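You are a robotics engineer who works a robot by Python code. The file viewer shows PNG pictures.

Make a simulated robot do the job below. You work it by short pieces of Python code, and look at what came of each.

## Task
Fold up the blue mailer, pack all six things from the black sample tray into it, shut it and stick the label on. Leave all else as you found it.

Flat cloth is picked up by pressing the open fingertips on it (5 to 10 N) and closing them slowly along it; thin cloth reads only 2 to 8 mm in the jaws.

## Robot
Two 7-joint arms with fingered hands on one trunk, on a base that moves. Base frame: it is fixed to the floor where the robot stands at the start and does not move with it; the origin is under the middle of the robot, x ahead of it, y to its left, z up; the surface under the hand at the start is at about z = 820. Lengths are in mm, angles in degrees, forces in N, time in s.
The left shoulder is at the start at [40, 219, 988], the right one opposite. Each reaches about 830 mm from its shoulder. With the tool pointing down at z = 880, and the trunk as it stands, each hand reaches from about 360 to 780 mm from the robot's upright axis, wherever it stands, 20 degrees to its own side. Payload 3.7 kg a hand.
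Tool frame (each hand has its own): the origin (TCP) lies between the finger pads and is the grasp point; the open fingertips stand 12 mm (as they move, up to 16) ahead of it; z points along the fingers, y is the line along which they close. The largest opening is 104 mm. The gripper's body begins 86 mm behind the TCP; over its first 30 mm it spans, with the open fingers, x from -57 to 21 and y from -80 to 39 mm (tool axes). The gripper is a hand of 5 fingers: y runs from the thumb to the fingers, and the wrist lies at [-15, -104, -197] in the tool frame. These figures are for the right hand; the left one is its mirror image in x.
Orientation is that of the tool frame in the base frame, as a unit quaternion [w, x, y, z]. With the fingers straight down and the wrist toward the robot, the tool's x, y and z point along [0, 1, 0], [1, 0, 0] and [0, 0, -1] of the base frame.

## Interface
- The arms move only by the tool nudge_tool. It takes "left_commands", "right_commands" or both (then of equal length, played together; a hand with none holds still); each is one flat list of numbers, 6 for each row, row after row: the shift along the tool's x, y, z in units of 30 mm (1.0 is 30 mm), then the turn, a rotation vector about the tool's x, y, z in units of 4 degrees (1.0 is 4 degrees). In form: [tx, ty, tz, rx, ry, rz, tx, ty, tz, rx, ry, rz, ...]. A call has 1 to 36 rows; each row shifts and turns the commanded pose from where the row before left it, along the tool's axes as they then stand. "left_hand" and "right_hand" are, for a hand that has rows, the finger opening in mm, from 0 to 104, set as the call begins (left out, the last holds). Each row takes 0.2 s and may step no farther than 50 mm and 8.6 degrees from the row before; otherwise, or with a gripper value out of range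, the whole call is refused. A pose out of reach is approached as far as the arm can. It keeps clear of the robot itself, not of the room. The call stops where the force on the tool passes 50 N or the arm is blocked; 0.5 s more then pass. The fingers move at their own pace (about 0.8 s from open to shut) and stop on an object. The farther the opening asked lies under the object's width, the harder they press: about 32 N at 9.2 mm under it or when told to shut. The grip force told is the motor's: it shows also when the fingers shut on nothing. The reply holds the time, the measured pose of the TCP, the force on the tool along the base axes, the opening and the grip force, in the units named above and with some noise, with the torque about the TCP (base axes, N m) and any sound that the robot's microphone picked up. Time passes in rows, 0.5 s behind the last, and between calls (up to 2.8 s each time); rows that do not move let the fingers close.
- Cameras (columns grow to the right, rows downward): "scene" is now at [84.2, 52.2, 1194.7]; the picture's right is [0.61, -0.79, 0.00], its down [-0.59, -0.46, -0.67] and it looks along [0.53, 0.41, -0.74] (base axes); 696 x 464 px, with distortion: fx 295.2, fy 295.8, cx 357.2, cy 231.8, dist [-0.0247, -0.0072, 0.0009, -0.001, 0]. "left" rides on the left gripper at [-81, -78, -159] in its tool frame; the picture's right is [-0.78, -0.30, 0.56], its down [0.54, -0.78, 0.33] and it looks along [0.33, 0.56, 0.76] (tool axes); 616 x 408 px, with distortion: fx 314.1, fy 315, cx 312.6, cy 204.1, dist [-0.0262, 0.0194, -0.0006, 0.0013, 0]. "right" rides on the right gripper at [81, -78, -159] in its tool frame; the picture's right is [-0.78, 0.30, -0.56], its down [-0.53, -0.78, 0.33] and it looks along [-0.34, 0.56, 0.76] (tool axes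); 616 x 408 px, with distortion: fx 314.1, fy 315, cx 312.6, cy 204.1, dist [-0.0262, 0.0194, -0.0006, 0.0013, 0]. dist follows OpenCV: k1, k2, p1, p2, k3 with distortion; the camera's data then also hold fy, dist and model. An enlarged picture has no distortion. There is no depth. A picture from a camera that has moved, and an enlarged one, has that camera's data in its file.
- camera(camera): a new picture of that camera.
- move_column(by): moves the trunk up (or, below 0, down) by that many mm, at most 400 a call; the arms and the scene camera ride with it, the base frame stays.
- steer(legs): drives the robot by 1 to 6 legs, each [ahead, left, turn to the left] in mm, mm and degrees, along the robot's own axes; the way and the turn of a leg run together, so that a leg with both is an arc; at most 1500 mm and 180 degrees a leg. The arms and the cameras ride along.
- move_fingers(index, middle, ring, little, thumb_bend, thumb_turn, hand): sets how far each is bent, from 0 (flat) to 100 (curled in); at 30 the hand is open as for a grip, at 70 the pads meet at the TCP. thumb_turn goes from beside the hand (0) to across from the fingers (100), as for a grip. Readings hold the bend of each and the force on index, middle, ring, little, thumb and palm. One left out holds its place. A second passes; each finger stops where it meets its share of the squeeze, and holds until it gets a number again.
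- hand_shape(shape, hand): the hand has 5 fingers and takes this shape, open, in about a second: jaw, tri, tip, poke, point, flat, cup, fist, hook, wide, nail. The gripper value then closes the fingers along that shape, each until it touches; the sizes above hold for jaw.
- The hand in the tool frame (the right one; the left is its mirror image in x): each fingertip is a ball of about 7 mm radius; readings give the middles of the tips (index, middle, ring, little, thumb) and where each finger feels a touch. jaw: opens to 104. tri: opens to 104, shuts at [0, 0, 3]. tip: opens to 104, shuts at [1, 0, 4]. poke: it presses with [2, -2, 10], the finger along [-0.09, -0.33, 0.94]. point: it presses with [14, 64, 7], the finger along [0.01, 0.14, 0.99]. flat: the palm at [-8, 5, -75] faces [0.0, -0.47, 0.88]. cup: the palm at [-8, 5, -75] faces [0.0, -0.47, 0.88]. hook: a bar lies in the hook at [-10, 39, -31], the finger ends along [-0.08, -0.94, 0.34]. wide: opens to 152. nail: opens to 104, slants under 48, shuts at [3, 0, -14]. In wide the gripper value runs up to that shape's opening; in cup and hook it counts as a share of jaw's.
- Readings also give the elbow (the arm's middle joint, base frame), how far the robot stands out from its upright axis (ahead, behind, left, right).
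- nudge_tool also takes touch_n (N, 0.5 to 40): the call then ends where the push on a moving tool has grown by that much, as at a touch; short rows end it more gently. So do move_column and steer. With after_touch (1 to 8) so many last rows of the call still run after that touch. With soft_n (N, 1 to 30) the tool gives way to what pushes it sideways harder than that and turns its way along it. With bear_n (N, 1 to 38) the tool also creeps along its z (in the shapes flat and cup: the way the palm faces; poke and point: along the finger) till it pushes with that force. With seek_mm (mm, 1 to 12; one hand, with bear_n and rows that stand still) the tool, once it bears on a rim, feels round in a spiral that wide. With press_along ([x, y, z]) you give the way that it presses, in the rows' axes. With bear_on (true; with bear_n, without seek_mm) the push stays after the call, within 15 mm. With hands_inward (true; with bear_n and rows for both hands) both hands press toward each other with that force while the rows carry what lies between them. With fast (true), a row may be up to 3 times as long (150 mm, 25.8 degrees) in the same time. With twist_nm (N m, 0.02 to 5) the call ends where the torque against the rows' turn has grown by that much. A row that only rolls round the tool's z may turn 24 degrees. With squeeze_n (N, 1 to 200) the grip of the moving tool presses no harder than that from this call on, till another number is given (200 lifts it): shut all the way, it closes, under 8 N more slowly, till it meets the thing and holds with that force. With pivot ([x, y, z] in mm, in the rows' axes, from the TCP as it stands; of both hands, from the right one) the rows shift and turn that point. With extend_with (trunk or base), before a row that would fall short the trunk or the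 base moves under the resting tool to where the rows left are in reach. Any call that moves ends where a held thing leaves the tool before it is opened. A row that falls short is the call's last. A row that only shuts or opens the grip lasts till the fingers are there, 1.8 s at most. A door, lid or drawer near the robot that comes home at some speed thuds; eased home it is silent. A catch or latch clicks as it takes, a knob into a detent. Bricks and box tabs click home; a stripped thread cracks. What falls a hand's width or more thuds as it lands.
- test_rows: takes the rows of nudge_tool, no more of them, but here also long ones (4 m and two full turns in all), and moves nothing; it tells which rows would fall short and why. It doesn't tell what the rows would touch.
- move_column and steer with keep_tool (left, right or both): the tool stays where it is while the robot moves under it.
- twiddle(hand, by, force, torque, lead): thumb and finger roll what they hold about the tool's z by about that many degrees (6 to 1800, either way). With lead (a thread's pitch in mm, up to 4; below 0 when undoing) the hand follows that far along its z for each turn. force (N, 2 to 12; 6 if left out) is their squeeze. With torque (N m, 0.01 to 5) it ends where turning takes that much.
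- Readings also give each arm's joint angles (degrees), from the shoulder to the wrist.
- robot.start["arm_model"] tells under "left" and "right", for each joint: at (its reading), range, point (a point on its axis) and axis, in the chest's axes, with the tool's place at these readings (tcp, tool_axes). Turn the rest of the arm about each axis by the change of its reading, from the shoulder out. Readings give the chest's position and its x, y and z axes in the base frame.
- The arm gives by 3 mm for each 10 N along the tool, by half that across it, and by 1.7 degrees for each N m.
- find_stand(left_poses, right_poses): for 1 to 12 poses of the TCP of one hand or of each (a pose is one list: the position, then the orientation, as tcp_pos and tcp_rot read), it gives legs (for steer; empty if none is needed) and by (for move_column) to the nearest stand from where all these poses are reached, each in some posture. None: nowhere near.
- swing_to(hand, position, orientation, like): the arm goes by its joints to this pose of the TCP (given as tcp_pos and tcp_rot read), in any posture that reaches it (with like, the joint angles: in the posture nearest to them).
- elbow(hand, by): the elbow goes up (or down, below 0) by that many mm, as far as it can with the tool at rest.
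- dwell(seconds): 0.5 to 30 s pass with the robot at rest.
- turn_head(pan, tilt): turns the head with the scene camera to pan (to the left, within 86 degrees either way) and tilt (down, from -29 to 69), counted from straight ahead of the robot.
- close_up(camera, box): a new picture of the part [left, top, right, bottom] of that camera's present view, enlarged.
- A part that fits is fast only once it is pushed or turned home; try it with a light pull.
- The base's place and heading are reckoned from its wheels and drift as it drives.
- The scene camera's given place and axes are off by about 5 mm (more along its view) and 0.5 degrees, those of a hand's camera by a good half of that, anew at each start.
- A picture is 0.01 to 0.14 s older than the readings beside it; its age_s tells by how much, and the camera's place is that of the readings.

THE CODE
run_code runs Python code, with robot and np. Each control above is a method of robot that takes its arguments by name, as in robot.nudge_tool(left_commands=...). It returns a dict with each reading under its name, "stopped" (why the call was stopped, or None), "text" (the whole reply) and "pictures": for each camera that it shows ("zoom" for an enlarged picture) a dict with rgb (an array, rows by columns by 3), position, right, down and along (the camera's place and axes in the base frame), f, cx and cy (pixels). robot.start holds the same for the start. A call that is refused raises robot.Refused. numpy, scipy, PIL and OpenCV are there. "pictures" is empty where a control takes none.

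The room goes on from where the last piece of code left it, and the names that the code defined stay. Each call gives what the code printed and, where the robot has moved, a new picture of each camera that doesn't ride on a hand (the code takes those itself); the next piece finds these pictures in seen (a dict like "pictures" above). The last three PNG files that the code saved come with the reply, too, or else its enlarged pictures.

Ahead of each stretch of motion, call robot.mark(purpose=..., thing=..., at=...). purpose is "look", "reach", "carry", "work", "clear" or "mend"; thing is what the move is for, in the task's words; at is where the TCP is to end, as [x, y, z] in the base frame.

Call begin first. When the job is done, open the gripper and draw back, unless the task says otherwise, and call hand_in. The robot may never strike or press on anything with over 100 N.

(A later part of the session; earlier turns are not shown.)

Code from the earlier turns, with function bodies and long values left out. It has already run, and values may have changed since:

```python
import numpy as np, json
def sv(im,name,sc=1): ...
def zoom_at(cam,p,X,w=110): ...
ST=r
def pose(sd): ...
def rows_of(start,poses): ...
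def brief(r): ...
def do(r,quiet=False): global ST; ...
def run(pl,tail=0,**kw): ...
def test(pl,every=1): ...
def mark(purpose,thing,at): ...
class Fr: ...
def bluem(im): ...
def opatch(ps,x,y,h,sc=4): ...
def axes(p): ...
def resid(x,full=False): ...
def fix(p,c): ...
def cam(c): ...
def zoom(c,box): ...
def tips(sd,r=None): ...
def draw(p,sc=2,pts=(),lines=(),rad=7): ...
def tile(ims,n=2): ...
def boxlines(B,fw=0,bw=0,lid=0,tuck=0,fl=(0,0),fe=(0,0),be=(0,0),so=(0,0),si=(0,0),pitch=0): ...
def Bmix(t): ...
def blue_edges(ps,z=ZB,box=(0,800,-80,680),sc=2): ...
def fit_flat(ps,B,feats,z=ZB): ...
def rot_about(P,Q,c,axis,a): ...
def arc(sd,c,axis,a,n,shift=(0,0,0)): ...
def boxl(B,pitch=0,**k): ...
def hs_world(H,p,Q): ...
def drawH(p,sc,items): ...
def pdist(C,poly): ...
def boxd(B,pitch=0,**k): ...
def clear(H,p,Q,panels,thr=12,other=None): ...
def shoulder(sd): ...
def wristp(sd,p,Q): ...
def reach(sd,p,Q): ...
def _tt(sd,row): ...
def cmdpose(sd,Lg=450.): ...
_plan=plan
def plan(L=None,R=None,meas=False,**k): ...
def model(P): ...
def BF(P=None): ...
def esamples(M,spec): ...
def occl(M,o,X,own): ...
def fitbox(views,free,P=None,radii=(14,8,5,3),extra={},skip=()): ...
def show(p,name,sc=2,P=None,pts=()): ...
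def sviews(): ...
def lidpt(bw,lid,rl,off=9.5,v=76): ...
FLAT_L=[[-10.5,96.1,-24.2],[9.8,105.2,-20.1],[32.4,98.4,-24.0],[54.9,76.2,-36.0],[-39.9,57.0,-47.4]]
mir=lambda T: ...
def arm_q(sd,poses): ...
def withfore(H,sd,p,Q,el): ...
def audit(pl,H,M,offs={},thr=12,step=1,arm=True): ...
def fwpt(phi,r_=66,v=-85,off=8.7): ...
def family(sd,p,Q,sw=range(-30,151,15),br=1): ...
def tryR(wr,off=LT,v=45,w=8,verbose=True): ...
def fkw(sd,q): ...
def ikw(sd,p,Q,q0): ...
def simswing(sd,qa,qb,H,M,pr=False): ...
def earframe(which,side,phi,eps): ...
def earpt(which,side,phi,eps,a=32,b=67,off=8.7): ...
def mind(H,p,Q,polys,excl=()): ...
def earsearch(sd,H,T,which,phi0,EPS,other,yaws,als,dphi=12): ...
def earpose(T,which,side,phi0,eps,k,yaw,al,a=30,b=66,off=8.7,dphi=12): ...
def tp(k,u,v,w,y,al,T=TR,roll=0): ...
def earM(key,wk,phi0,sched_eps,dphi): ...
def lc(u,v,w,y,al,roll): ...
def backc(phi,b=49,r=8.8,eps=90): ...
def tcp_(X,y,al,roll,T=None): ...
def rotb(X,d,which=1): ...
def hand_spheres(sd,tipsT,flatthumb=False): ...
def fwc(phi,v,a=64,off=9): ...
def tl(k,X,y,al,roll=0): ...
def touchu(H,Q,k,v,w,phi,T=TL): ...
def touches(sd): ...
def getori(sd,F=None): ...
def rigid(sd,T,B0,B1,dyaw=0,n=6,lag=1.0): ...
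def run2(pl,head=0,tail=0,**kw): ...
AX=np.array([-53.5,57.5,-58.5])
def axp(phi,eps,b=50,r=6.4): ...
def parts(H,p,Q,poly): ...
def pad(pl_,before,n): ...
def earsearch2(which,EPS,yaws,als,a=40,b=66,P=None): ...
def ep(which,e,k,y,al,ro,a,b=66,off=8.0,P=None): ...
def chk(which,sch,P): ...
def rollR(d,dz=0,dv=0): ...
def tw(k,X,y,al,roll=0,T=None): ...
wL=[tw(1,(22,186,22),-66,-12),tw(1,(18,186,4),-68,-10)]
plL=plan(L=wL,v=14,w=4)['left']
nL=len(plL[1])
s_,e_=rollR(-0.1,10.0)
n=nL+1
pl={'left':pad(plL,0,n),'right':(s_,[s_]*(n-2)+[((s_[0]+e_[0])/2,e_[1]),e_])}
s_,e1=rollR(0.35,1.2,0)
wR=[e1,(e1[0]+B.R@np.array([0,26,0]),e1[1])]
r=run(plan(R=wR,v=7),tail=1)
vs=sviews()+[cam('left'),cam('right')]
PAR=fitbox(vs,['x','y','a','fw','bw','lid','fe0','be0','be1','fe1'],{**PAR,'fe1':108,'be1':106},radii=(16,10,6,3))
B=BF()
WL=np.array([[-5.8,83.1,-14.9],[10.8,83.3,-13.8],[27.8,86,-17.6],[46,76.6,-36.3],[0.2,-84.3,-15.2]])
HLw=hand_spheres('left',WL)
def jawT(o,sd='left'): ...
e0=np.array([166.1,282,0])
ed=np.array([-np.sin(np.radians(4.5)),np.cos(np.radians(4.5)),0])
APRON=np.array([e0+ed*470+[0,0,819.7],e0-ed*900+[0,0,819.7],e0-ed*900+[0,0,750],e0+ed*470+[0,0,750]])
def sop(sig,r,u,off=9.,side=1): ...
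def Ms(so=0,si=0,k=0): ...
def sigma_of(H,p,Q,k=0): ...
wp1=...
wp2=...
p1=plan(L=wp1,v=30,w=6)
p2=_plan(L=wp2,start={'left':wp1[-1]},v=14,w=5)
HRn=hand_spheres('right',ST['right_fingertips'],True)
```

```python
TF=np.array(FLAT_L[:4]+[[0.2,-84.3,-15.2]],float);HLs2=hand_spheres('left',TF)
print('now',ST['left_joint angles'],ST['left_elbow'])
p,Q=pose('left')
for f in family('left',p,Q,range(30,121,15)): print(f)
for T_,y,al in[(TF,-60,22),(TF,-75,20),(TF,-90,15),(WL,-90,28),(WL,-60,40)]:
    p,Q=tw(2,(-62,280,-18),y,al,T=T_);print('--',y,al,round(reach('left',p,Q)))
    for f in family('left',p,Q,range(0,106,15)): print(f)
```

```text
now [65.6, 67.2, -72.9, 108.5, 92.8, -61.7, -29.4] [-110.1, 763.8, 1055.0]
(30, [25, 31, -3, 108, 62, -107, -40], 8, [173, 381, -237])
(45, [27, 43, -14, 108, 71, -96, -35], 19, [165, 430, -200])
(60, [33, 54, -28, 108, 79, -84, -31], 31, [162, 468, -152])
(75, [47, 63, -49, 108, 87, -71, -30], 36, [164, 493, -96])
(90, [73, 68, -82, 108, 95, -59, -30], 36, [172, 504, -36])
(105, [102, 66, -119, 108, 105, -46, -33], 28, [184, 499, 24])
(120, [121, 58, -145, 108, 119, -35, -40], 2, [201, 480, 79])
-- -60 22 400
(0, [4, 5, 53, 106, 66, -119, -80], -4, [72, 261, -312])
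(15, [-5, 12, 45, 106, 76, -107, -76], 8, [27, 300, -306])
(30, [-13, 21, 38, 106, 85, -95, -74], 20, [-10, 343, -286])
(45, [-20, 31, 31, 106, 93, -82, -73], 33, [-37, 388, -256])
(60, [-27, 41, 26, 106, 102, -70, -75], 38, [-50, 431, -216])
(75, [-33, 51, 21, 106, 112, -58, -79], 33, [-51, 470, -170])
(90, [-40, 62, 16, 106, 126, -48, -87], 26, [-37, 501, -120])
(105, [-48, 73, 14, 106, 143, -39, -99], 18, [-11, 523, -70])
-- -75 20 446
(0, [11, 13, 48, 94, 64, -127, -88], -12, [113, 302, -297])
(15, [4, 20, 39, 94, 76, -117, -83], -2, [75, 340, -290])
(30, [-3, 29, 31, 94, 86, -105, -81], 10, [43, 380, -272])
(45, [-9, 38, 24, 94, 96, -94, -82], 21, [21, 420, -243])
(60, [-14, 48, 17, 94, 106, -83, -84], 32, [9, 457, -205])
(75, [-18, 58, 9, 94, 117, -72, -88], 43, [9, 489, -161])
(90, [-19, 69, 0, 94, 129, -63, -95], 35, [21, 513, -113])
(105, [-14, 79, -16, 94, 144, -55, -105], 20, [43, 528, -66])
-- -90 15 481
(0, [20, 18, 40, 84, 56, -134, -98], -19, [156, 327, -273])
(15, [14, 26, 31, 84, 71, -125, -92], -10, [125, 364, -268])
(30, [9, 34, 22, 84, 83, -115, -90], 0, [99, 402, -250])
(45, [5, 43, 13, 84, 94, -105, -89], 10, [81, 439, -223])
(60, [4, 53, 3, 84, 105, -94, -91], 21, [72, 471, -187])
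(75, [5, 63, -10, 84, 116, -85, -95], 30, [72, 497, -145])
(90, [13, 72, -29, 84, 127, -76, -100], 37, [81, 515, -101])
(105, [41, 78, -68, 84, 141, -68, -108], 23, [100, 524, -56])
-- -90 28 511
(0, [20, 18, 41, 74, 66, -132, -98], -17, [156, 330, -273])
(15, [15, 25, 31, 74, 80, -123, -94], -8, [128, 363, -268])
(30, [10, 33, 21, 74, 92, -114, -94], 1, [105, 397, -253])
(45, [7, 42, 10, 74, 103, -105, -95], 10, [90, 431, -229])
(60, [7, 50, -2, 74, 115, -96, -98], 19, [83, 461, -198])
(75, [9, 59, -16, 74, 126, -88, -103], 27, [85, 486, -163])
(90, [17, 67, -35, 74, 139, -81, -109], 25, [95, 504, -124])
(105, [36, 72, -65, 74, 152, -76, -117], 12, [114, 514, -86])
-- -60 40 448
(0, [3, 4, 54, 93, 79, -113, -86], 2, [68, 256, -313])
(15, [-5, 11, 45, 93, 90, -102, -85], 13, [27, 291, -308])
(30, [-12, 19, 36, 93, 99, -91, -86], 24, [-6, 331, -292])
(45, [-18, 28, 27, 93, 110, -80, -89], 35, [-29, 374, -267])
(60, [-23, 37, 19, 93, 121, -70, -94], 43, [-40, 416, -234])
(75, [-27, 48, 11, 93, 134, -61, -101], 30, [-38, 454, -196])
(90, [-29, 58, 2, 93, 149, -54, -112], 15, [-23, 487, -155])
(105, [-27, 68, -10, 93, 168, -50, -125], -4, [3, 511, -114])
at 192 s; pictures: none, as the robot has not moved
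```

```python
def tf(k,X,y,al,ro=0): return tw(k,X,y,al,ro,T=TF)
wpa=[tw(1,(14,192,30),-68,-8),tw(1,(-40,250,52),-68,4),tf(2,(-100,296,34),-68,17),tf(2,(-104,312,-6),-68,22)]
wpb=[tf(2,(-92,304,-25),-68,22),tf(2,(-66,274,-27),-68,22)]
wpc=[tf(2,sop(s,r,u,off),y,al) for s,r,u,off,y,al in[(8,146,-65,20,-68,23),(20,148,-63,14,-68,24),(33,148,-58,10,-70,25),(45,146,-50,9,-72,25)]]
pa=plan(L=wpa,v=32,w=6);pb=_plan(L=wpb,start={'left':wpa[-1]},v=20);pc_=_plan(L=wpc,start={'left':wpb[-1]},v=14,w=5)
audit(pa,{'left':HLw},Ms(),{'left':WL[2]},thr=14,arm=False)
audit(pb,{'left':HLs2},Ms(),{'left':TF[2]},thr=14,arm=False)
for p,Q in pc_['left'][1]: print(sigma_of(HLs2,p,Q),clear(HLs2,p,Q,{'apron':APRON},14))
allp={'left':(pa['left'][0],pa['left'][1]+pb['left'][1]+pc_['left'][1])};t=test(allp)
```

```text
0  l [ 31 189  21] r390 so0:middle 8; table:middle 11 |
1  l [ 26 206  39] r388  |
2  l [  5 229  48] r379  |
3  l [-19 251  55] r372  |
4  l [-46 268  56] r366  |
5  l [-73 281  50] r362  |
6  l [-97 293  37] r367  |
7  l [-109  307   18] r389  |
8  l [-111  315   -5] r410  |
9  l [-112  319  -17] r422  |
0  l [-101  310  -13] r426  |
1  l [-93 305 -25] r432  |
2  l [-80 292 -26] r431  |
3  l [-71 280 -27] r428 si0:ring 10; apron:little 12 |
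4  l [-66 274 -27] r426 si0:ring 7; apron:little 7 |
None apron:little 6
(np.float64(3.0), 'ring', [-78, 300, 4]) apron:little 6; table:little 8
(np.float64(8.0), 'ring', [-75, 295, 16]) apron:little 8; table:little 9
(np.float64(12.0), 'ring', [-74, 294, 30]) 
(np.float64(18.0), 'middle', [-84, 261, 37]) 
(np.float64(24.0), 'middle', [-83, 258, 51]) 
(np.float64(29.0), 'middle', [-81, 253, 64]) 
(np.float64(35.0), 'middle', [-76, 241, 73]) 
(np.float64(41.0), 'middle', [-74, 234, 84]) 
(np.float64(46.0), 'middle', [-71, 226, 93]) 
(np.float64(48.0), 'middle', [-69, 222, 97]) 
26 rows: every row is in reach
left fingertips at the last pose, as now bent (base frame): [[100.0, 507.0, 904.0], [116.0, 513.0, 902.0], [130.0, 521.0, 906.0], [141.0, 542.0, 920.0], [44.0, 648.0, 833.0]]
at 192 s; pictures: scene
```

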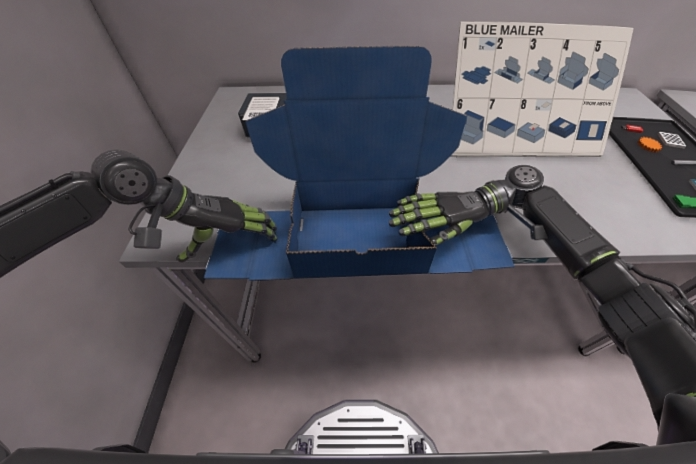

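```python
s_,e_=rollR(0.0,-11.5,-1.0)
plL=plan(L=wpa,v=32,w=6)['left'];n=len(plL[1])+1
pl={'left':pad(plL,1,n),'right':(s_,[((s_[0]+e_[0])/2,e_[1])]+[e_]*(n-1))}
mark('reach','left side wall of the mailer',wpb[-1][0])
r=run(pl)
if not r['stopped']:
    r=do(robot.move_fingers(index=0,middle=0,ring=0,little=0,hand='left'))
vs=sviews()+[cam('left'),cam('right')]
PAR=fitbox(vs,['x','y','a','fw','bw','lid','fe0','be0','be1','fe1'],PAR,radii=(12,6,3));B=BF()
print(touches('left'),touches('right'),r['right_moment'],r['left_fingertips'],r['left_elbow'])
show(vs[-2],'b.png',1.5)
```

```text
t 195.3 stopped: None
  l [10.4, 641.3, 754.0] F [0.5, 0.4, -0.3] open 151.8 ff [0.1, 0.0, 0.0, 0.1, 0.0, 0.0] q [80, 98, -124, 101, 165, -48, -122]
  r [208.7, 157.8, 819.5] F [-0.6, -3.8, 22.6] open 0.0 ff [11.4, 0.1, 0.0, 11.8, 9.6, 0.0] q [44, 34, -43, 67, 127, -90, -95]
  # left joints allow a turn about the tool's z of: [120.0, -90.0]
  # right joints allow a turn about the tool's z of: [70.0, -90.0]
t 197.0 stopped: None
  l [10.0, 641.6, 754.0] F [0.7, -0.2, 0.2] open 165.4 ff [0.1, 0.1, 0.0, 0.0, 0.0, 0.2] q [80, 98, -124, 101, 165, -48, -122]
  r [208.6, 158.8, 819.6] F [-0.7, -2.2, 23.1] open 95.9 ff [11.7, 0.0, 0.0, 14.9, 10.1, 0.1] q [44, 34, -43, 67, 127, -90, -95]
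{'x': 215.0, 'y': 283.3, 'a': 5.2, 'fw': 89.7, 'bw': 93.2, 'lid': -2.0, 'fe0': 88.7, 'be0': 88.7, 'be1': 116.1, 'fe1': 116.5} n 602 med 0.72
[] [[-42.5, -103.3, 75.7], None, None, [25.6, -102.1, 73.5], [-73.3, -119.0, 63.2]] [0.64, -0.43, 0.65] [[-11.5, 96.3, -25.7], [10.2, 95.7, -11.8], [33.3, 96.8, -23.6], [53.8, 76.8, -37.3], [0.2, -84.3, -15.2]] [-272.7, 788.9, 1099.7]
at 197 s; pictures: scene, b.png
```

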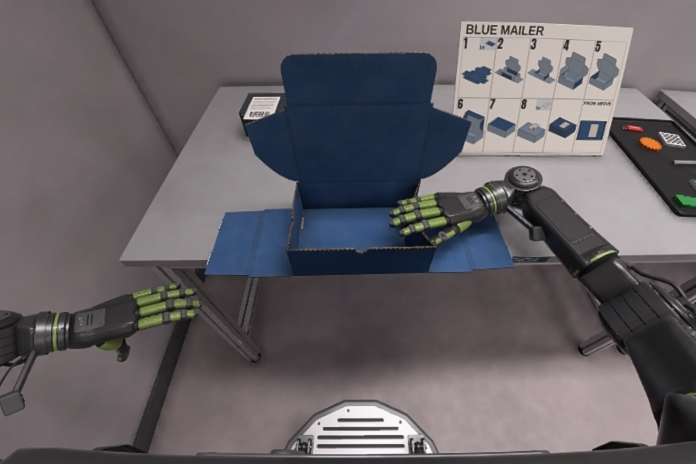

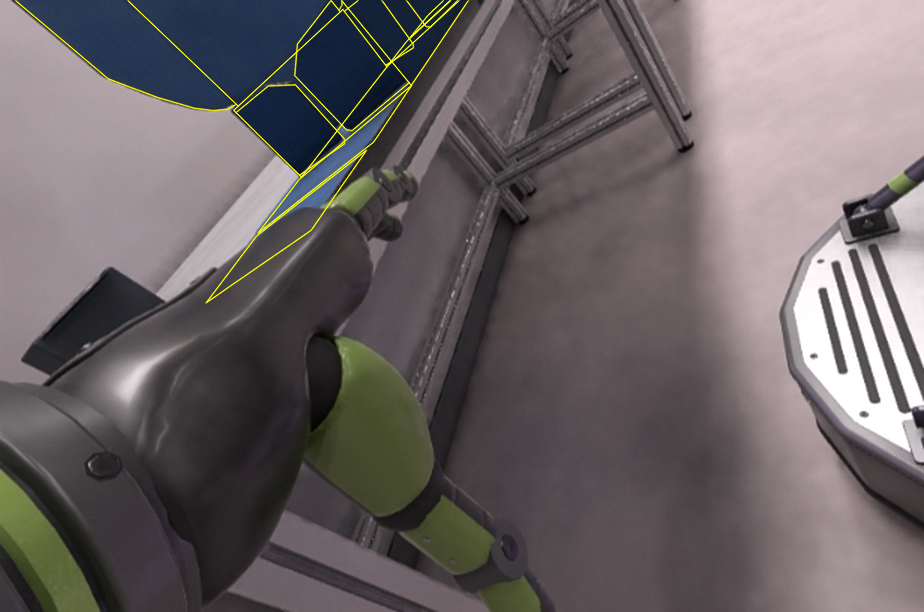

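```python
r=robot.camera(camera='left');print(r.get('left_fingertips'),r.get('left_bend'))
print(B.inv(pose('left')[0]),B.inv(cmdpose('left')[0]),getori('left'))
print(np.round([B.inv(x) for x in APRON]))
TF=np.array(ST['left_fingertips']);TF[1]=[10.2,101,-16];HLs2=hand_spheres('left',TF)
wpb=[tf(2,(-92,304,-25),-68,21),tf(2,(-68,274,-27),-68,21)]
wpc=[tf(2,sop(s,r,u,off),y,al) for s,r,u,off,y,al in[(8,146,-67,20,-68,21),(20,148,-64,14,-69,22),(33,148,-58,10,-71,23),(45,146,-50,9,-73,24)]]
pb=plan(L=wpb,v=20);pc_=_plan(L=wpc,start={'left':wpb[-1]},v=14,w=5)
audit(pb,{'left':HLs2},Ms(),{'left':TF[2]},thr=14,arm=False)
allp={'left':(pb['left'][0],pb['left'][1]+pc_['left'][1])};t=test(allp)
print(np.round([np.r_[a[0],a[1]] for a in arm_q('left',allp['left'][1])]).astype(int))
```

```text
None None
[-171.87870644  375.31775518  -66.        ] [-171.04657387  373.74834124  -65.15161934] [-67.2  22.    0.1]
[[ -43.  473.   -0.]
 [ -59. -897.   -0.]
 [ -59. -897.  -70.]
 [ -43.  473.  -70.]]
0  l [-104  311  -14] r426  |
1  l [-94 305 -24] r432  |
2  l [-80 294 -26] r432  |
3  l [-72 281 -27] r428 si0:ring 7; apron:little 8 |
4  l [-68 274 -27] r426 si0:ring 4; apron:little 4 |
16 rows: left hand would fall short: row 3, 4 (row 3: joint 3, 5 at its end (1 is at the shoulder); short by 10.0 mm and 0.0 degrees; another posture of the arm reaches the last pose; with extend_with the robot looks for a place from which the rows are in reach)
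left fingertips at the last pose, as now bent (base frame): [[101.0, 499.0, 919.0], [123.0, 503.0, 907.0], [143.0, 515.0, 919.0], [154.0, 544.0, 922.0], [52.0, 652.0, 837.0]]
[[  97   98 -139   99  162  -49 -119    0]
 [ 102   95 -145   99  162  -46 -119    4]
 [ 102   92 -145  100  162  -43 -117    9]
 [ 102   91 -145  102  162  -40 -116   11]
 [   9   87  -51   99  162  -42 -116    3]
 [  -8   87  -33  100  162  -42 -116    1]
 [ -32   89   -8  101  162  -42 -114    1]
 [ -47   82   14  103  149  -46 -103    0]
 [ -49   80   20  104  146  -48  -99    0]
 [ -50   80   24  105  144  -50  -96    0]
 [ -51   79   27  106  143  -51  -93    0]
 [ -51   80   29  107  143  -52  -91    0]
 [ -50   80   30  108  143  -52  -90    0]
 [ -49   82   30  108  144  -53  -89    0]
 [ -49   83   30  109  145  -52  -88    0]
 [ -49   84   30  109  146  -52  -88    0]]
at 197 s; pictures: scene
```

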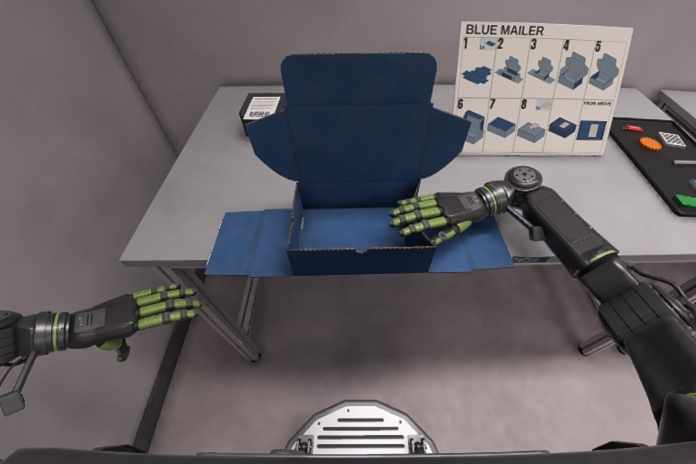

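```python
def tq(pl):
    rw={sd:rows_of(*pl[sd]) for sd in pl};n=len(next(iter(rw.values())))//6
    return robot.test_rows(**{sd+'_commands':rw[sd][:216] for sd in rw})['text'].split('\n')[0]
for y,al,ro in[(-72,16,0),(-76,16,0),(-76,10,0),(-80,14,0),(-70,12,0),(-70,18,-10),(-70,18,10)]:
    wpb=[tf(2,(-96,304,-28),y,al,ro),tf(2,(-73,276,-30),y,al,ro)]
    wpc=[tf(2,sop(s,r,u,off),y+dy,al+da,ro) for s,r,u,off,dy,da in[(8,148,-72,22,0,1),(20,148,-68,15,-1,3),(33,148,-60,10,-3,5),(45,146,-50,9,-5,8)]]
    pb=plan(L=wpb,v=20);pc_=_plan(L=wpc,start={'left':wpb[-1]},v=14,w=5)
    allp={'left':(pb['left'][0],pb['left'][1]+pc_['left'][1])}
    A=arm_q('left',allp['left'][1])
    print(y,al,ro,tq(allp)[:110],'|',clear(HLs2,*wpb[-1],Ms(),14),'|',[sigma_of(HLs2,*x) for x in wpc[:2]],np.round(A[len(pb['left'][1])-1][0]).astype(int),np.round(A[-1][0]).astype(int))
```

```text
-72 16 0 every row is in reach | si0:ring 6; apron:little 7 | [(np.float64(7.0), 'ring', [-80, 296, 14]), (np.float64(19.0), 'ring', [-76, 291, 51])] [  85   88 -126   99  157  -43 -112] [  94   90 -115  105  153  -54  -96]
-76 16 0 every row is in reach | si0:ring 5; apron:little 5 | [(np.float64(7.0), 'ring', [-79, 296, 14]), (np.float64(19.0), 'ring', [-74, 291, 51])] [  87   85 -127   96  158  -47 -114] [  97   87 -118  101  154  -59  -98]
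-76 10 0 every row is in reach | si0:ring 2; apron:little 5; table:little 12 | [(np.float64(8.0), 'ring', [-80, 300, 20]), (np.float64(20.0), 'ring', [-74, 290, 53])] [  82   88 -117  100  143  -46 -100] [  91   88 -108  104  144  -59  -88]
-80 14 0 every row is in reach | si0:ring 4; apron:little 3; table:little 11 | [(np.float64(7.0), 'ring', [-77, 296, 15]), (np.float64(20.0), 'ring', [-73, 291, 52])] [  86   84 -125   94  153  -51 -112] [  97   84 -117   98  152  -63  -98]
-70 12 0 every row is in reach | si0:ring 4; apron:little 8 | [(np.float64(8.0), 'ring', [-83, 299, 19]), (np.float64(20.0), 'ring', [-76, 290, 52])] [  80   91 -118  104  147  -40 -101] [  89   92 -107  109  145  -52  -87]
-70 18 -10 every row is in reach | si0:ring 6; apron:little 7 | [(np.float64(7.0), 'ring', [-79, 297, 13]), (np.float64(19.0), 'ring', [-75, 292, 50])] [  87   86 -130   96  162  -49 -107] [  97   89 -120  104  156  -57  -89]
-70 18 10 left hand would fall short: row 5 (row 5: joint 3, 5 at its end (1 is at the shoulder); short by 9.0 mm and 0. | si0:ring 8; apron:little 9 | [(np.float64(6.0), 'ring', [-83, 295, 13]), (np.float64(19.0), 'ring', [-79, 290, 50])] [ 102   91 -145  104  162  -34 -125] [ 107   93 -131  108  155  -47 -107]
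at 197 s; pictures: scene
```

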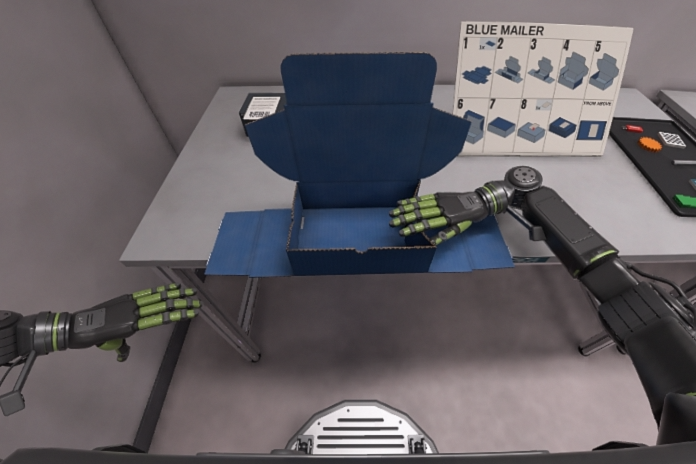

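```python
y,al=-72,12
wpb=[tf(2,(-94,303,-30),y,al),tf(2,(-70,274,-33),y,al)]
wpc=[tf(2,sop(s,r,u,off),y+dy,al+da) for s,r,u,off,dy,da in[(8,148,-69,23,0,1),(20,148,-63,15,-1,4),(33,148,-54,10,-3,7),(44,146,-44,9,-6,10)]]
pb=plan(L=wpb,v=20);print(clear(HLs2,*wpb[-1],Ms(),14))
s_,e_=rollR(0,0,-2.0);pb['right']=(s_,[e_]*len(pb['left'][1]))
r=run(pb)
if not r['stopped'] and np.linalg.norm(r['left_wrist_force'])<4:
    mark('work','left side wall of the mailer',wpc[-1][0])
    r=run(plan(L=wpc,v=14,w=5),tail=1)
vs=sviews()+[cam('left'),cam('right')]
PAR['so0']=45
PAR=fitbox(vs,['x','y','a','fw','bw','lid','so0','si0'],PAR,radii=(20,12,6,3));B=BF()
print(touches('left'),touches('right'),r['right_moment'],r['left_fingertips'])
show(vs[-2],'b.png',1.5);show(cam('scene'),'c.png',2)
```

```text
si0:ring 4; apron:little 4
t 198.5 stopped: None
  l [53.5, 619.6, 743.6] F [0.0, 0.1, -0.4] open 165.4 ff [0.1, 0.0, 0.1, 0.0, 0.1, 0.1] q [79, 89, -116, 103, 147, -41, -102]
  r [210.2, 156.3, 816.7] F [-0.2, 0.8, 18.9] open 95.9 ff [15.5, 0.0, 0.1, 4.5, 0.7, 0.1] q [44, 35, -43, 67, 127, -89, -94]
  # left joints allow a turn about the tool's z of: [140.0, -40.0]
  # right joints allow a turn about the tool's z of: [80.0, -90.0]
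t 201.5 stopped: None
  l [93.1, 585.3, 859.4] F [0.2, 0.8, -1.0] open 165.4 ff [0.1, 1.3, 0.1, 0.0, 0.0, 0.1] q [85, 89, -104, 104, 150, -56, -93]
  r [211.0, 154.2, 818.9] F [-1.8, 0.4, 21.1] open 95.9 ff [14.6, 0.1, 0.1, 7.7, 0.4, 0.0] q [44, 35, -43, 67, 127, -89, -94]
  # left joints allow a turn about the tool's z of: [130.0, -50.0]
{'x': 215.9, 'y': 281.7, 'a': 4.5, 'fw': 91.6, 'bw': 90.1, 'lid': -1.2, 'so0': 45.4, 'si0': 9.5} n 719 med 0.71
[None, [-72.1, 218.2, 96.7], None, None, None] [[-38.6, -106.3, 76.5], None, None, [31.2, -104.0, 76.4], [-64.5, -118.5, 67.7]] [0.35, -0.06, 0.12] [[-12.4, 95.7, -24.0], [10.2, 103.5, -18.0], [33.0, 98.3, -25.1], [53.8, 76.8, -37.3], [0.2, -84.3, -15.2]]
at 201 s; pictures: scene, b.png, c.png
```

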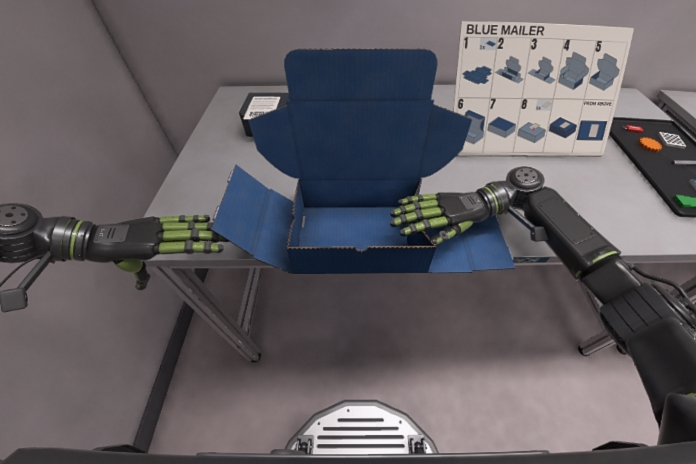

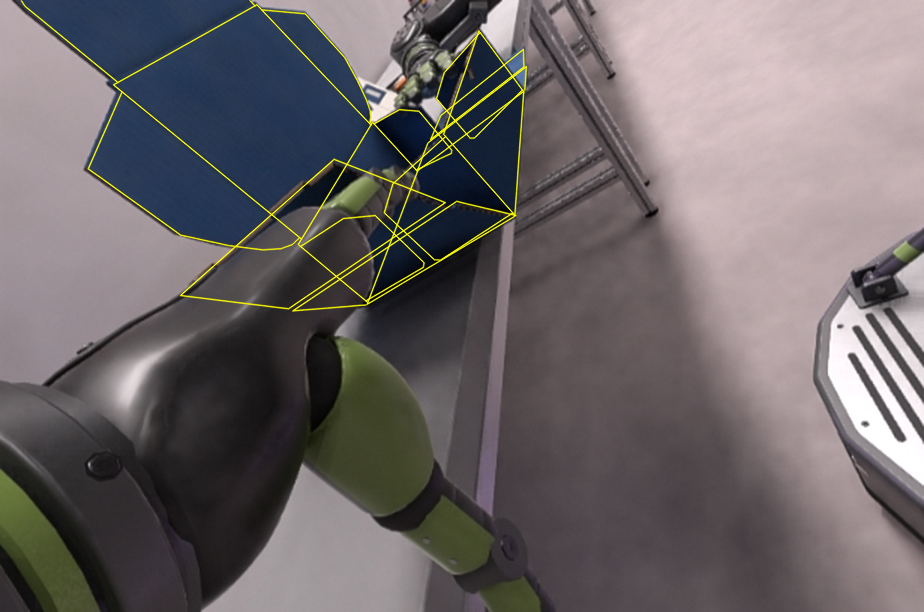

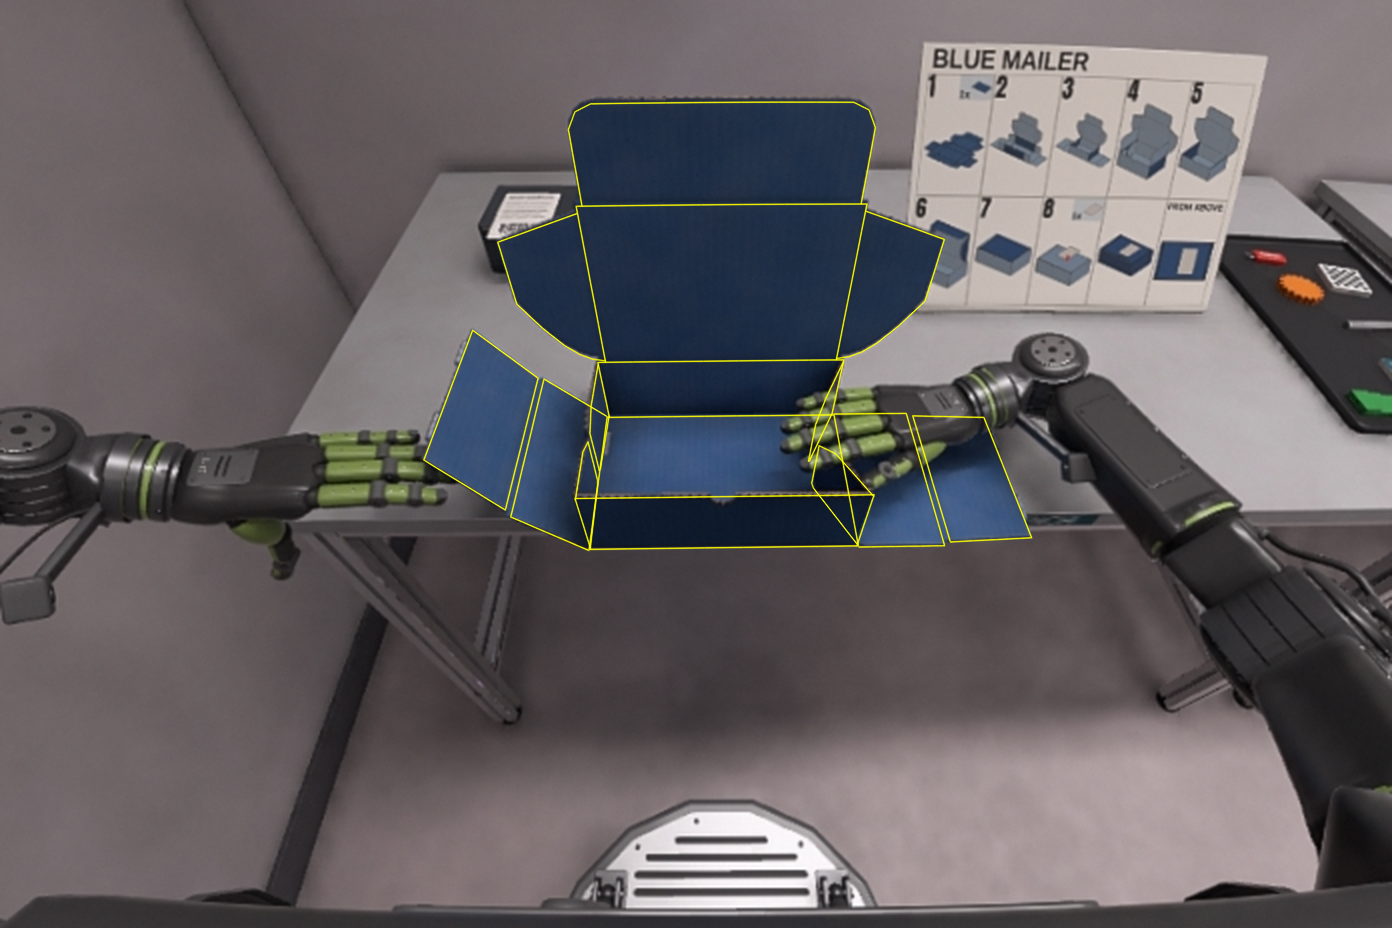

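```python
J60=jawT(60);HL60=hand_spheres('left',J60)
def tj(k,X,y,al,ro=0,T=None): return tw(k,X,y,al,ro,T=J60 if T is None else T)
def sigma2(H,p,Q,si=10,k=0):
    C,Rr=hs_world(H,p,Q)
    for s in np.arange(100,-1,-1.):
        M=Ms(s,si,k);D=np.array([pdist(C,M[n%k])-Rr-1.2 for n in('so%d','si%d')]);i=np.unravel_index(np.argmin(D),D.shape)
        if D[i]<0: return s,H[i[1]][0],np.round(B.inv(C[i[1]])).astype(int).tolist()
p,Q=cmdpose('left');print(B.inv(p),getori('left'))
wpd=[tj(1,sop(s,r,u,off),y,al) for s,r,u,off,y,al in[(48,144,-45,9,-82,25),(62,147,-15,8,-87,27),(76,150,2,7,-90,28)]]
pd=plan(L=wpd,v=24,w=5);T0=np.array(ST['left_fingertips']);n=len(pd['left'][1])
for i,(p,Q) in enumerate(pd['left'][1]):
    t=0.2*(i+1)+.25;out=[]
    for dur in(0.8,1.4):
        f=min(1,t/dur);H=hand_spheres('left',T0*(1-f)+J60*f);out.append(sigma2(H,p,Q))
    print(i,np.round(B.inv(p)),out,clear(H,p,Q,{k:v for k,v in Ms().items() if k not in('so0','si0')},20))
print(tq(pd));print(np.round([np.r_[a[0],a[1]] for a in arm_q('left',pd['left'][1])]).astype(int))
```

```text
[-98.23529123 310.9612885   37.48941418] [-77.2  22.3   0.1]
0 [-95. 305.  45.] [(np.float64(37.0), 'middle', [-74, 258, 107]), (np.float64(39.0), 'middle', [-73, 250, 110])] 
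1 [-87. 294.  58.] [(np.float64(40.0), 'middle', [-69, 255, 117]), (np.float64(44.0), 'middle', [-68, 245, 124])] 
2 [-77. 280.  73.] [(np.float64(43.0), 'middle', [-61, 247, 124]), (np.float64(48.0), 'middle', [-58, 233, 129])] 
3 [-65. 267.  86.] [(np.float64(49.0), 'middle', [-50, 235, 138]), (np.float64(52.0), 'middle', [-48, 224, 137])] 
4 [-51. 255.  99.] [(np.float64(54.0), 'middle', [-36, 221, 145]), (np.float64(56.0), 'middle', [-36, 216, 144])] 
5 [-35. 244. 109.] [(np.float64(59.0), 'middle', [-21, 209, 149]), (np.float64(59.0), 'middle', [-21, 209, 149])] 
6 [-22. 229. 119.] [(np.float64(65.0), 'middle', [-9, 192, 154]), (np.float64(65.0), 'middle', [-9, 192, 154])] 
7 [-13. 214. 127.] [(np.float64(70.0), 'middle', [-2, 177, 162]), (np.float64(70.0), 'middle', [-2, 177, 162])] 
8 [-10. 205. 131.] [(np.float64(73.0), 'middle', [1, 169, 166]), (np.float64(73.0), 'middle', [1, 169, 166])] 
every row is in reach
[[  85   88 -104  104  150  -56  -92    0]
 [  87   87 -103  104  150  -57  -90    0]
 [  88   84 -102  103  150  -57  -88    0]
 [  89   81 -101  102  151  -58  -86    0]
 [  90   78 -100   99  152  -60  -86    0]
 [  90   73  -99   95  154  -62  -86    0]
 [  91   70  -99   93  155  -63  -86    0]
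 [  91   67  -98   91  156  -64  -85    0]
 [  92   65  -98   90  156  -64  -84    0]]
at 201 s; pictures: scene
```

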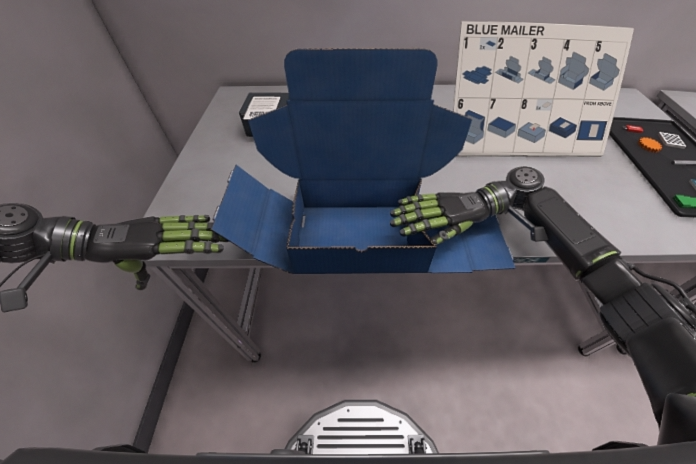

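```python
wpd=[tj(1,sop(s,r,u,off),y,al) for s,r,u,off,y,al in[(48,144,-45,9,-82,24),(62,147,-15,8,-87,25),(76,150,2,7,-90,25)]]
pd=plan(L=wpd,v=24,w=5);n=len(pd['left'][1])
s_,e_=rollR(-0.2,5,0);pd['right']=(s_,[s_]*2+[e_]*(n-2))
mark('work','left side wall of the mailer',wpd[-1][0])
r=run(pd,tail=1,left_hand=60)
vs=sviews()+[cam('left'),cam('right')]
PAR['so0']=73
PAR=fitbox(vs,['x','y','a','fw','bw','lid','so0','si0'],PAR,radii=(20,12,6,3));B=BF()
print(touches('left'),touches('right'),r['right_moment'],r['left_fingertips'],r['left_shape'],r['left_bend'])
show(vs[-2],'b.png',1.5);show(cam('scene'),'c.png',2)
```

```text
t 204.1 stopped: None
  l [191.7, 487.1, 950.8] F [-0.5, 0.9, -1.1] open 60.1 ff [0.0, 0.8, 0.0, 0.0, 0.0, 0.0] q [92, 65, -96, 91, 152, -64, -80]
  r [211.6, 156.5, 818.8] F [-1.1, 0.7, 14.0] open 0.1 ff [10.8, 0.0, 0.0, 3.7, 0.0, 0.0] q [44, 35, -43, 68, 127, -89, -94]
  # left joints allow a turn about the tool's z of: [120.0, -50.0]
  # right joints allow a turn about the tool's z of: [80.0, -90.0]
{'x': 218.1, 'y': 280.2, 'a': 3.8, 'fw': 94.1, 'bw': 89.0, 'lid': -0.1, 'so0': 73.8, 'si0': 13.9} n 722 med 0.62
[None, [-1.5, 159.7, 160.3], None, None, None] [[-38.1, -102.5, 76.1], None, None, [31.8, -100.1, 76.1], None] [0.28, 0.01, 0.09] [[-5.9, 37.2, 3.9], [10.7, 37.2, 4.3], [26.9, 38.5, 0.0], [42.5, 39.8, -12.1], [-0.1, -38.1, 2.7]] wide [47.0, 46.0, 47.0, 47.0, 47.0, 100.0]
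at 204 s; pictures: scene, b.png, c.png
```

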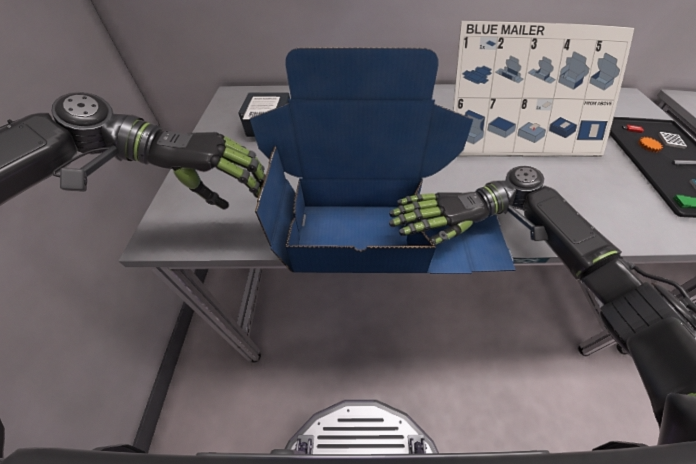

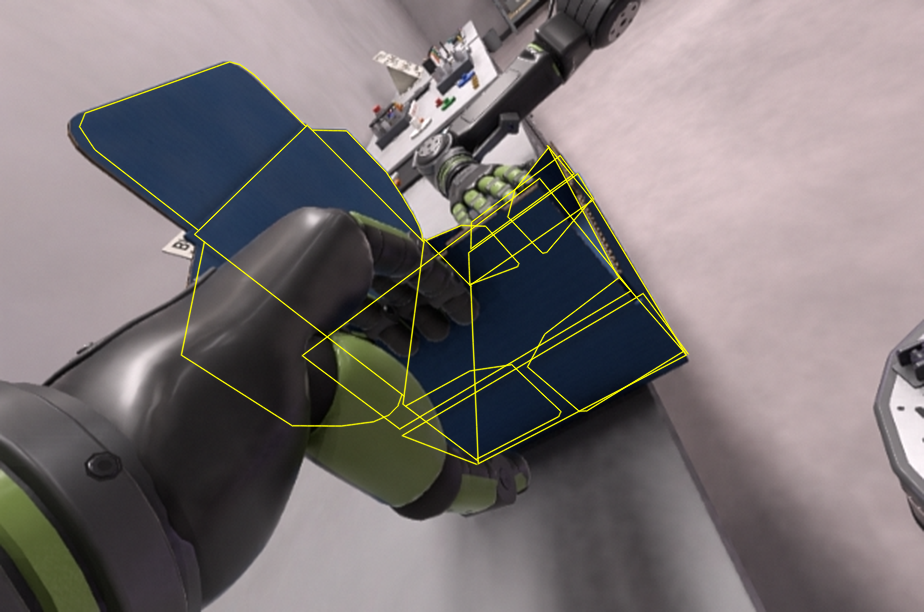

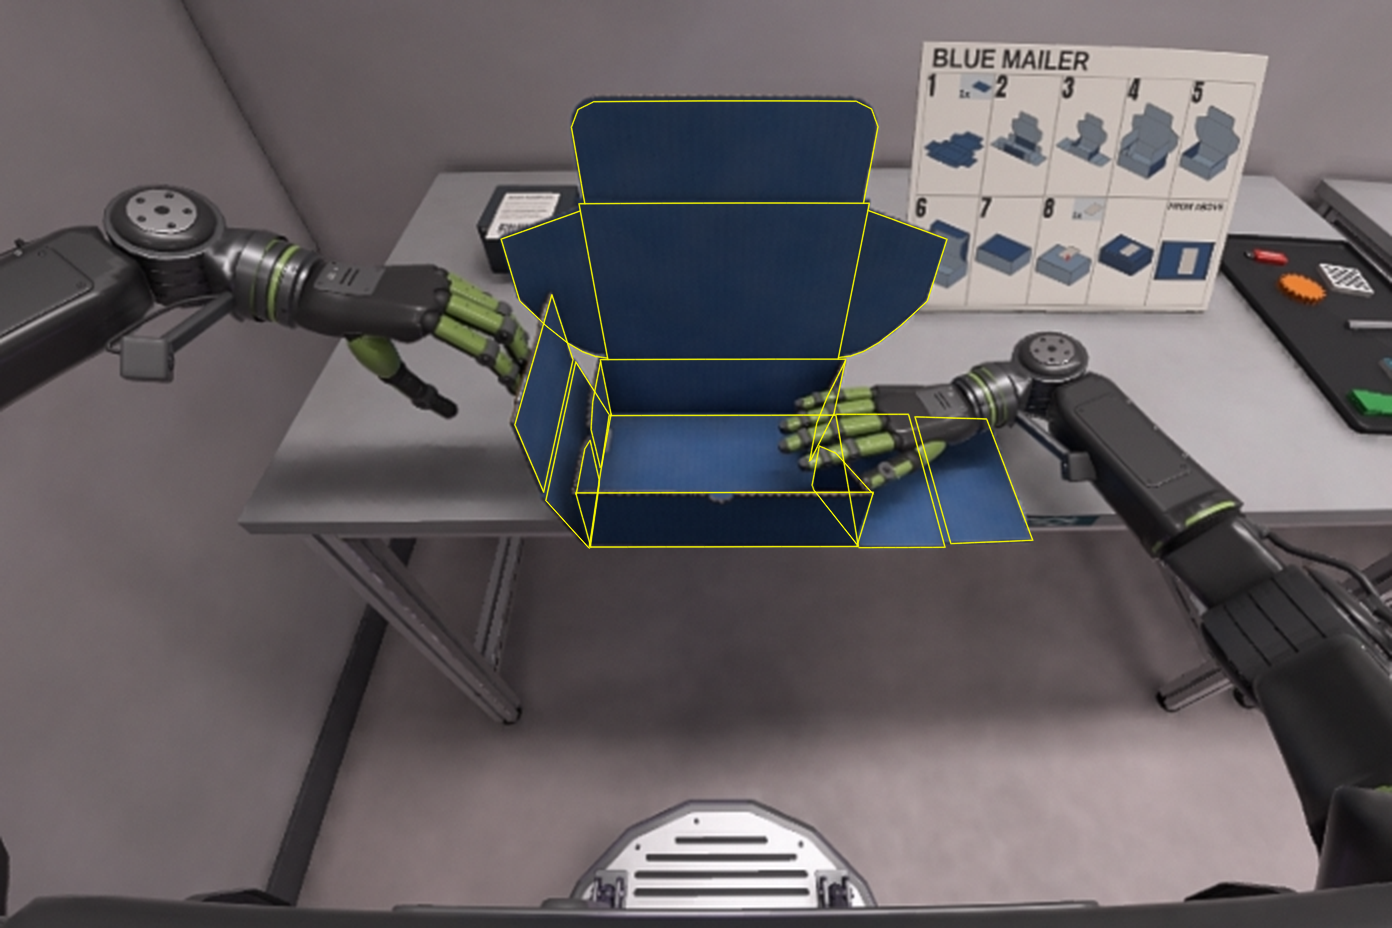

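```python
J60=np.array(ST['left_fingertips']);HL60=hand_spheres('left',J60)
def inp(psi,r,u,off=8.7,side=1):
    s=np.radians(psi);v=127-6.5*np.sin(s/2)-r*np.sin(s)+off*np.cos(s);w=83.2+6.5*np.cos(s/2)+r*np.cos(s)+off*np.sin(s)
    return np.array([u,side*v,w])
wpe=[tj(1,inp(ps_,r,5),-90,al) for ps_,r,al in[(0,68,25),(15,68,25),(30,63,24),(48,58,23),(65,56,22)]]
pe=plan(L=wpe,v=12,w=5);n=len(pe['left'][1])
audit(pe,{'left':HL60,'right':HRn},{k:v for k,v in Ms(90,60).items() if k!='si0'},{'left':J60[1]},thr=15,step=2)
s_,e_=rollR(0.1,-5,-1);pe['right']=(s_,[e_]*n)
mark('work','left inner wall of the mailer',wpe[-1][0])
r=run(pe,tail=1)
vs=sviews()+[cam('left'),cam('right')]
PAR.update(so0=90,si0=65)
PAR=fitbox(vs,['x','y','a','fw','bw','lid','so0','si0'],PAR,radii=(20,12,6,3));B=BF()
print(touches('left'),touches('right'),r['right_moment'])
show(vs[-2],'b.png',1.5);show(zoom_at('scene',cam('scene'),B.p(0,100,70),150),'c.png',1.7)
```

```text
0  l [ -1 168 148] r455  |
2  l [  4 148 156] r454  |
4  l [  5 125 158] r449  |
6  l [  5 103 150] r444  |
8  l [  5  86 133] r440  |
10  l [  5  76 120] r439 so0:thumb 14 |
left [ 92.  54. -99.  96. 146. -51. -72.]
t 207.0 stopped: None
  l [204.7, 393.2, 930.0] F [-1.2, 0.7, 2.0] open 60.2 ff [2.1, 0.0, 0.0, 0.0, 0.0, 0.0] q [89, 54, -94, 95, 144, -52, -70]
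  r [211.6, 156.0, 818.3] F [-0.9, 1.5, 21.6] open 0.1 ff [17.1, 0.0, 0.0, 5.6, 0.1, 0.0] q [44, 35, -43, 67, 127, -89, -94]
  # left joints allow a turn about the tool's z of: [130.0, -40.0]
  # right joints allow a turn about the tool's z of: [80.0, -90.0]
{'x': 217.6, 'y': 280.9, 'a': 3.5, 'fw': 92.4, 'bw': 90.0, 'lid': -1.2, 'so0': 90.4, 'si0': 63.0} n 676 med 0.88
[[-15.4, 72.0, 115.0], None, None, None, None] [[-37.2, -104.0, 75.5], None, None, [32.1, -101.0, 75.5], None] [0.34, 0.08, 0.09]
at 207 s; pictures: scene, b.png, c.png
```

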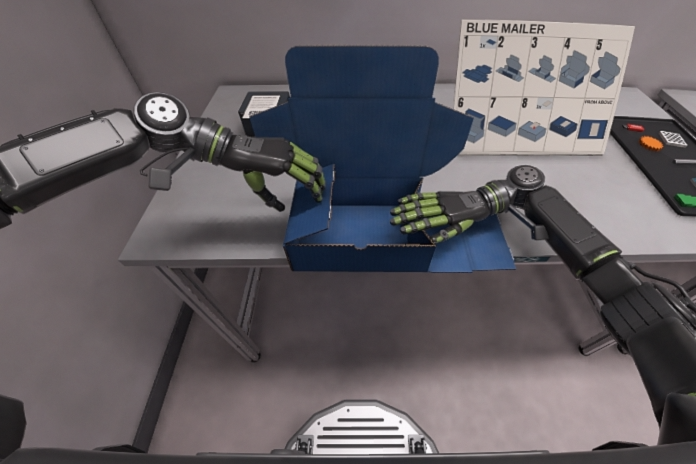

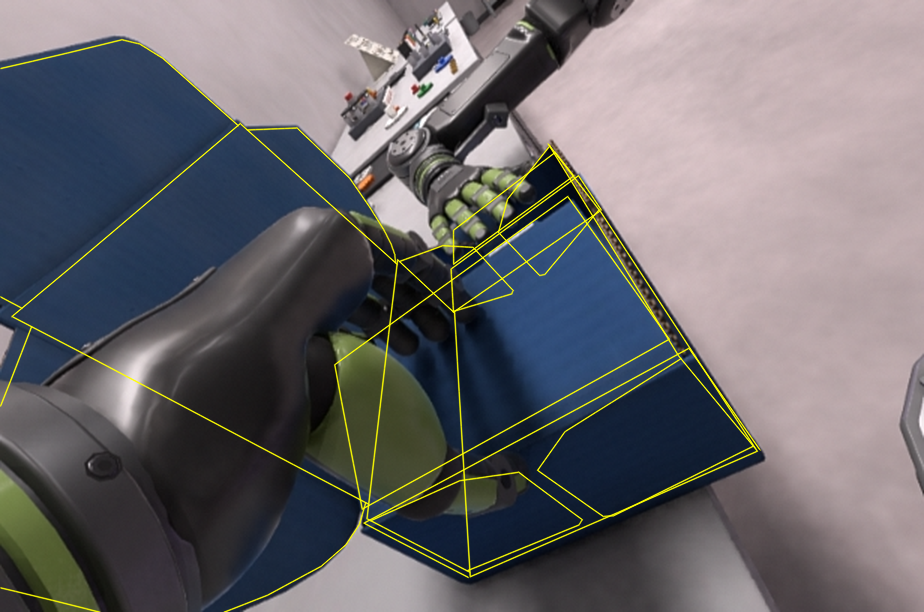

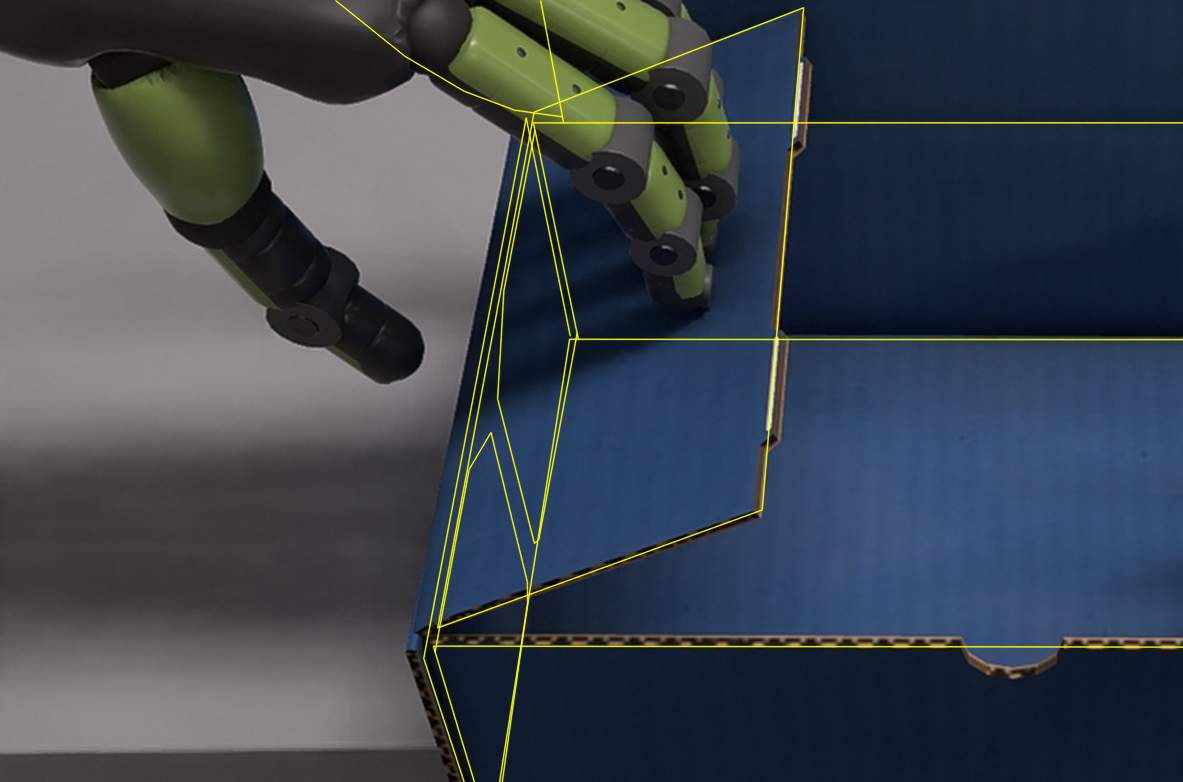

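```python
def byT(vT,wT,al,u=-6,T=None): return tj(4,(u,vT,wT),-90,al,T=T)
wpf=[tj(1,inp(78,55,5),-90,23),byT(139.5,64.5,24),byT(139,53,18),byT(139,39,14)]
pf=plan(L=wpf,v=10,w=4);n=len(pf['left'][1])
audit(pf,{'left':HL60,'right':HRn},{k:v for k,v in Ms(90,60).items() if k!='si0'},{'left':J60[1]},thr=15,step=1)
s_,e_=rollR(0.3,8,0);pf['right']=(s_,[e_]*n)
mark('work','left inner wall of the mailer',wpf[-1][0])
r=run(pf,tail=1)
vs=sviews()+[cam('left'),cam('right')]
PAR.update(so0=89,si0=125)
PAR=fitbox(vs,['x','y','a','fw','bw','lid','so0','si0'],PAR,radii=(20,12,6,3));B=BF()
print(touches('left'),touches('right'),r['right_moment'])
show(vs[-2],'b.png',1.5);sv(zoom_at('scene',cam('scene'),B.p(0,100,60),150)['rgb'],'c.png',1.7)
```

```text
0  l [  5  74 116] r440 so0:thumb 9 |
1  l [  5  71 109] r441 fe0:thumb 13; so0:thumb 5 |
2  l [  5  70 101] r442 fe0:thumb 6; be0:thumb 11; so0:thumb 4 |
3  l [ 5 70 91] r443 fe0:thumb 4; be0:thumb 9; so0:thumb 4 |
4  l [ 5 68 80] r441 fe0:thumb 3; be0:thumb 8; so0:thumb 3 |
5  l [ 5 66 69] r440 fe0:thumb 3; be0:thumb 8; so0:thumb 3 |
6  l [ 5 66 60] r440 fe0:thumb 3; be0:thumb 8; so0:thumb 3 |
7  l [ 5 66 56] r440 fe0:thumb 3; be0:thumb 8; so0:thumb 3 |
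left [  89.   49. -101.   95.  135.  -47.  -67.]
t 209.2 stopped: None
  l [207.4, 382.9, 871.6] F [0.4, 1.5, 3.1] open 60.6 ff [0.9, 1.3, 0.1, 0.1, 1.4, 0.0] q [88, 49, -100, 95, 135, -47, -67]
  r [209.9, 154.5, 819.9] F [0.1, -0.4, 9.2] open 0.1 ff [7.4, 0.0, 0.1, 2.3, 0.0, 0.0] q [44, 35, -43, 68, 127, -89, -94]
  # left joints allow a turn about the tool's z of: [140.0, -30.0]
  # right joints allow a turn about the tool's z of: [80.0, -90.0]
{'x': 217.8, 'y': 281.0, 'a': 3.6, 'fw': 92.4, 'bw': 89.7, 'lid': -0.7, 'so0': 90.4, 'si0': 123.3} n 614 med 0.93
[[-10.3, 68.3, 52.0], [10.1, 63.2, 49.3], None, None, [-4.3, 132.9, 38.4]] [[-38.6, -105.2, 75.9], None, None, [31.1, -100.1, 76.6], None] [0.23, 0.06, 0.05]
at 209 s; pictures: scene, b.png, c.png
```

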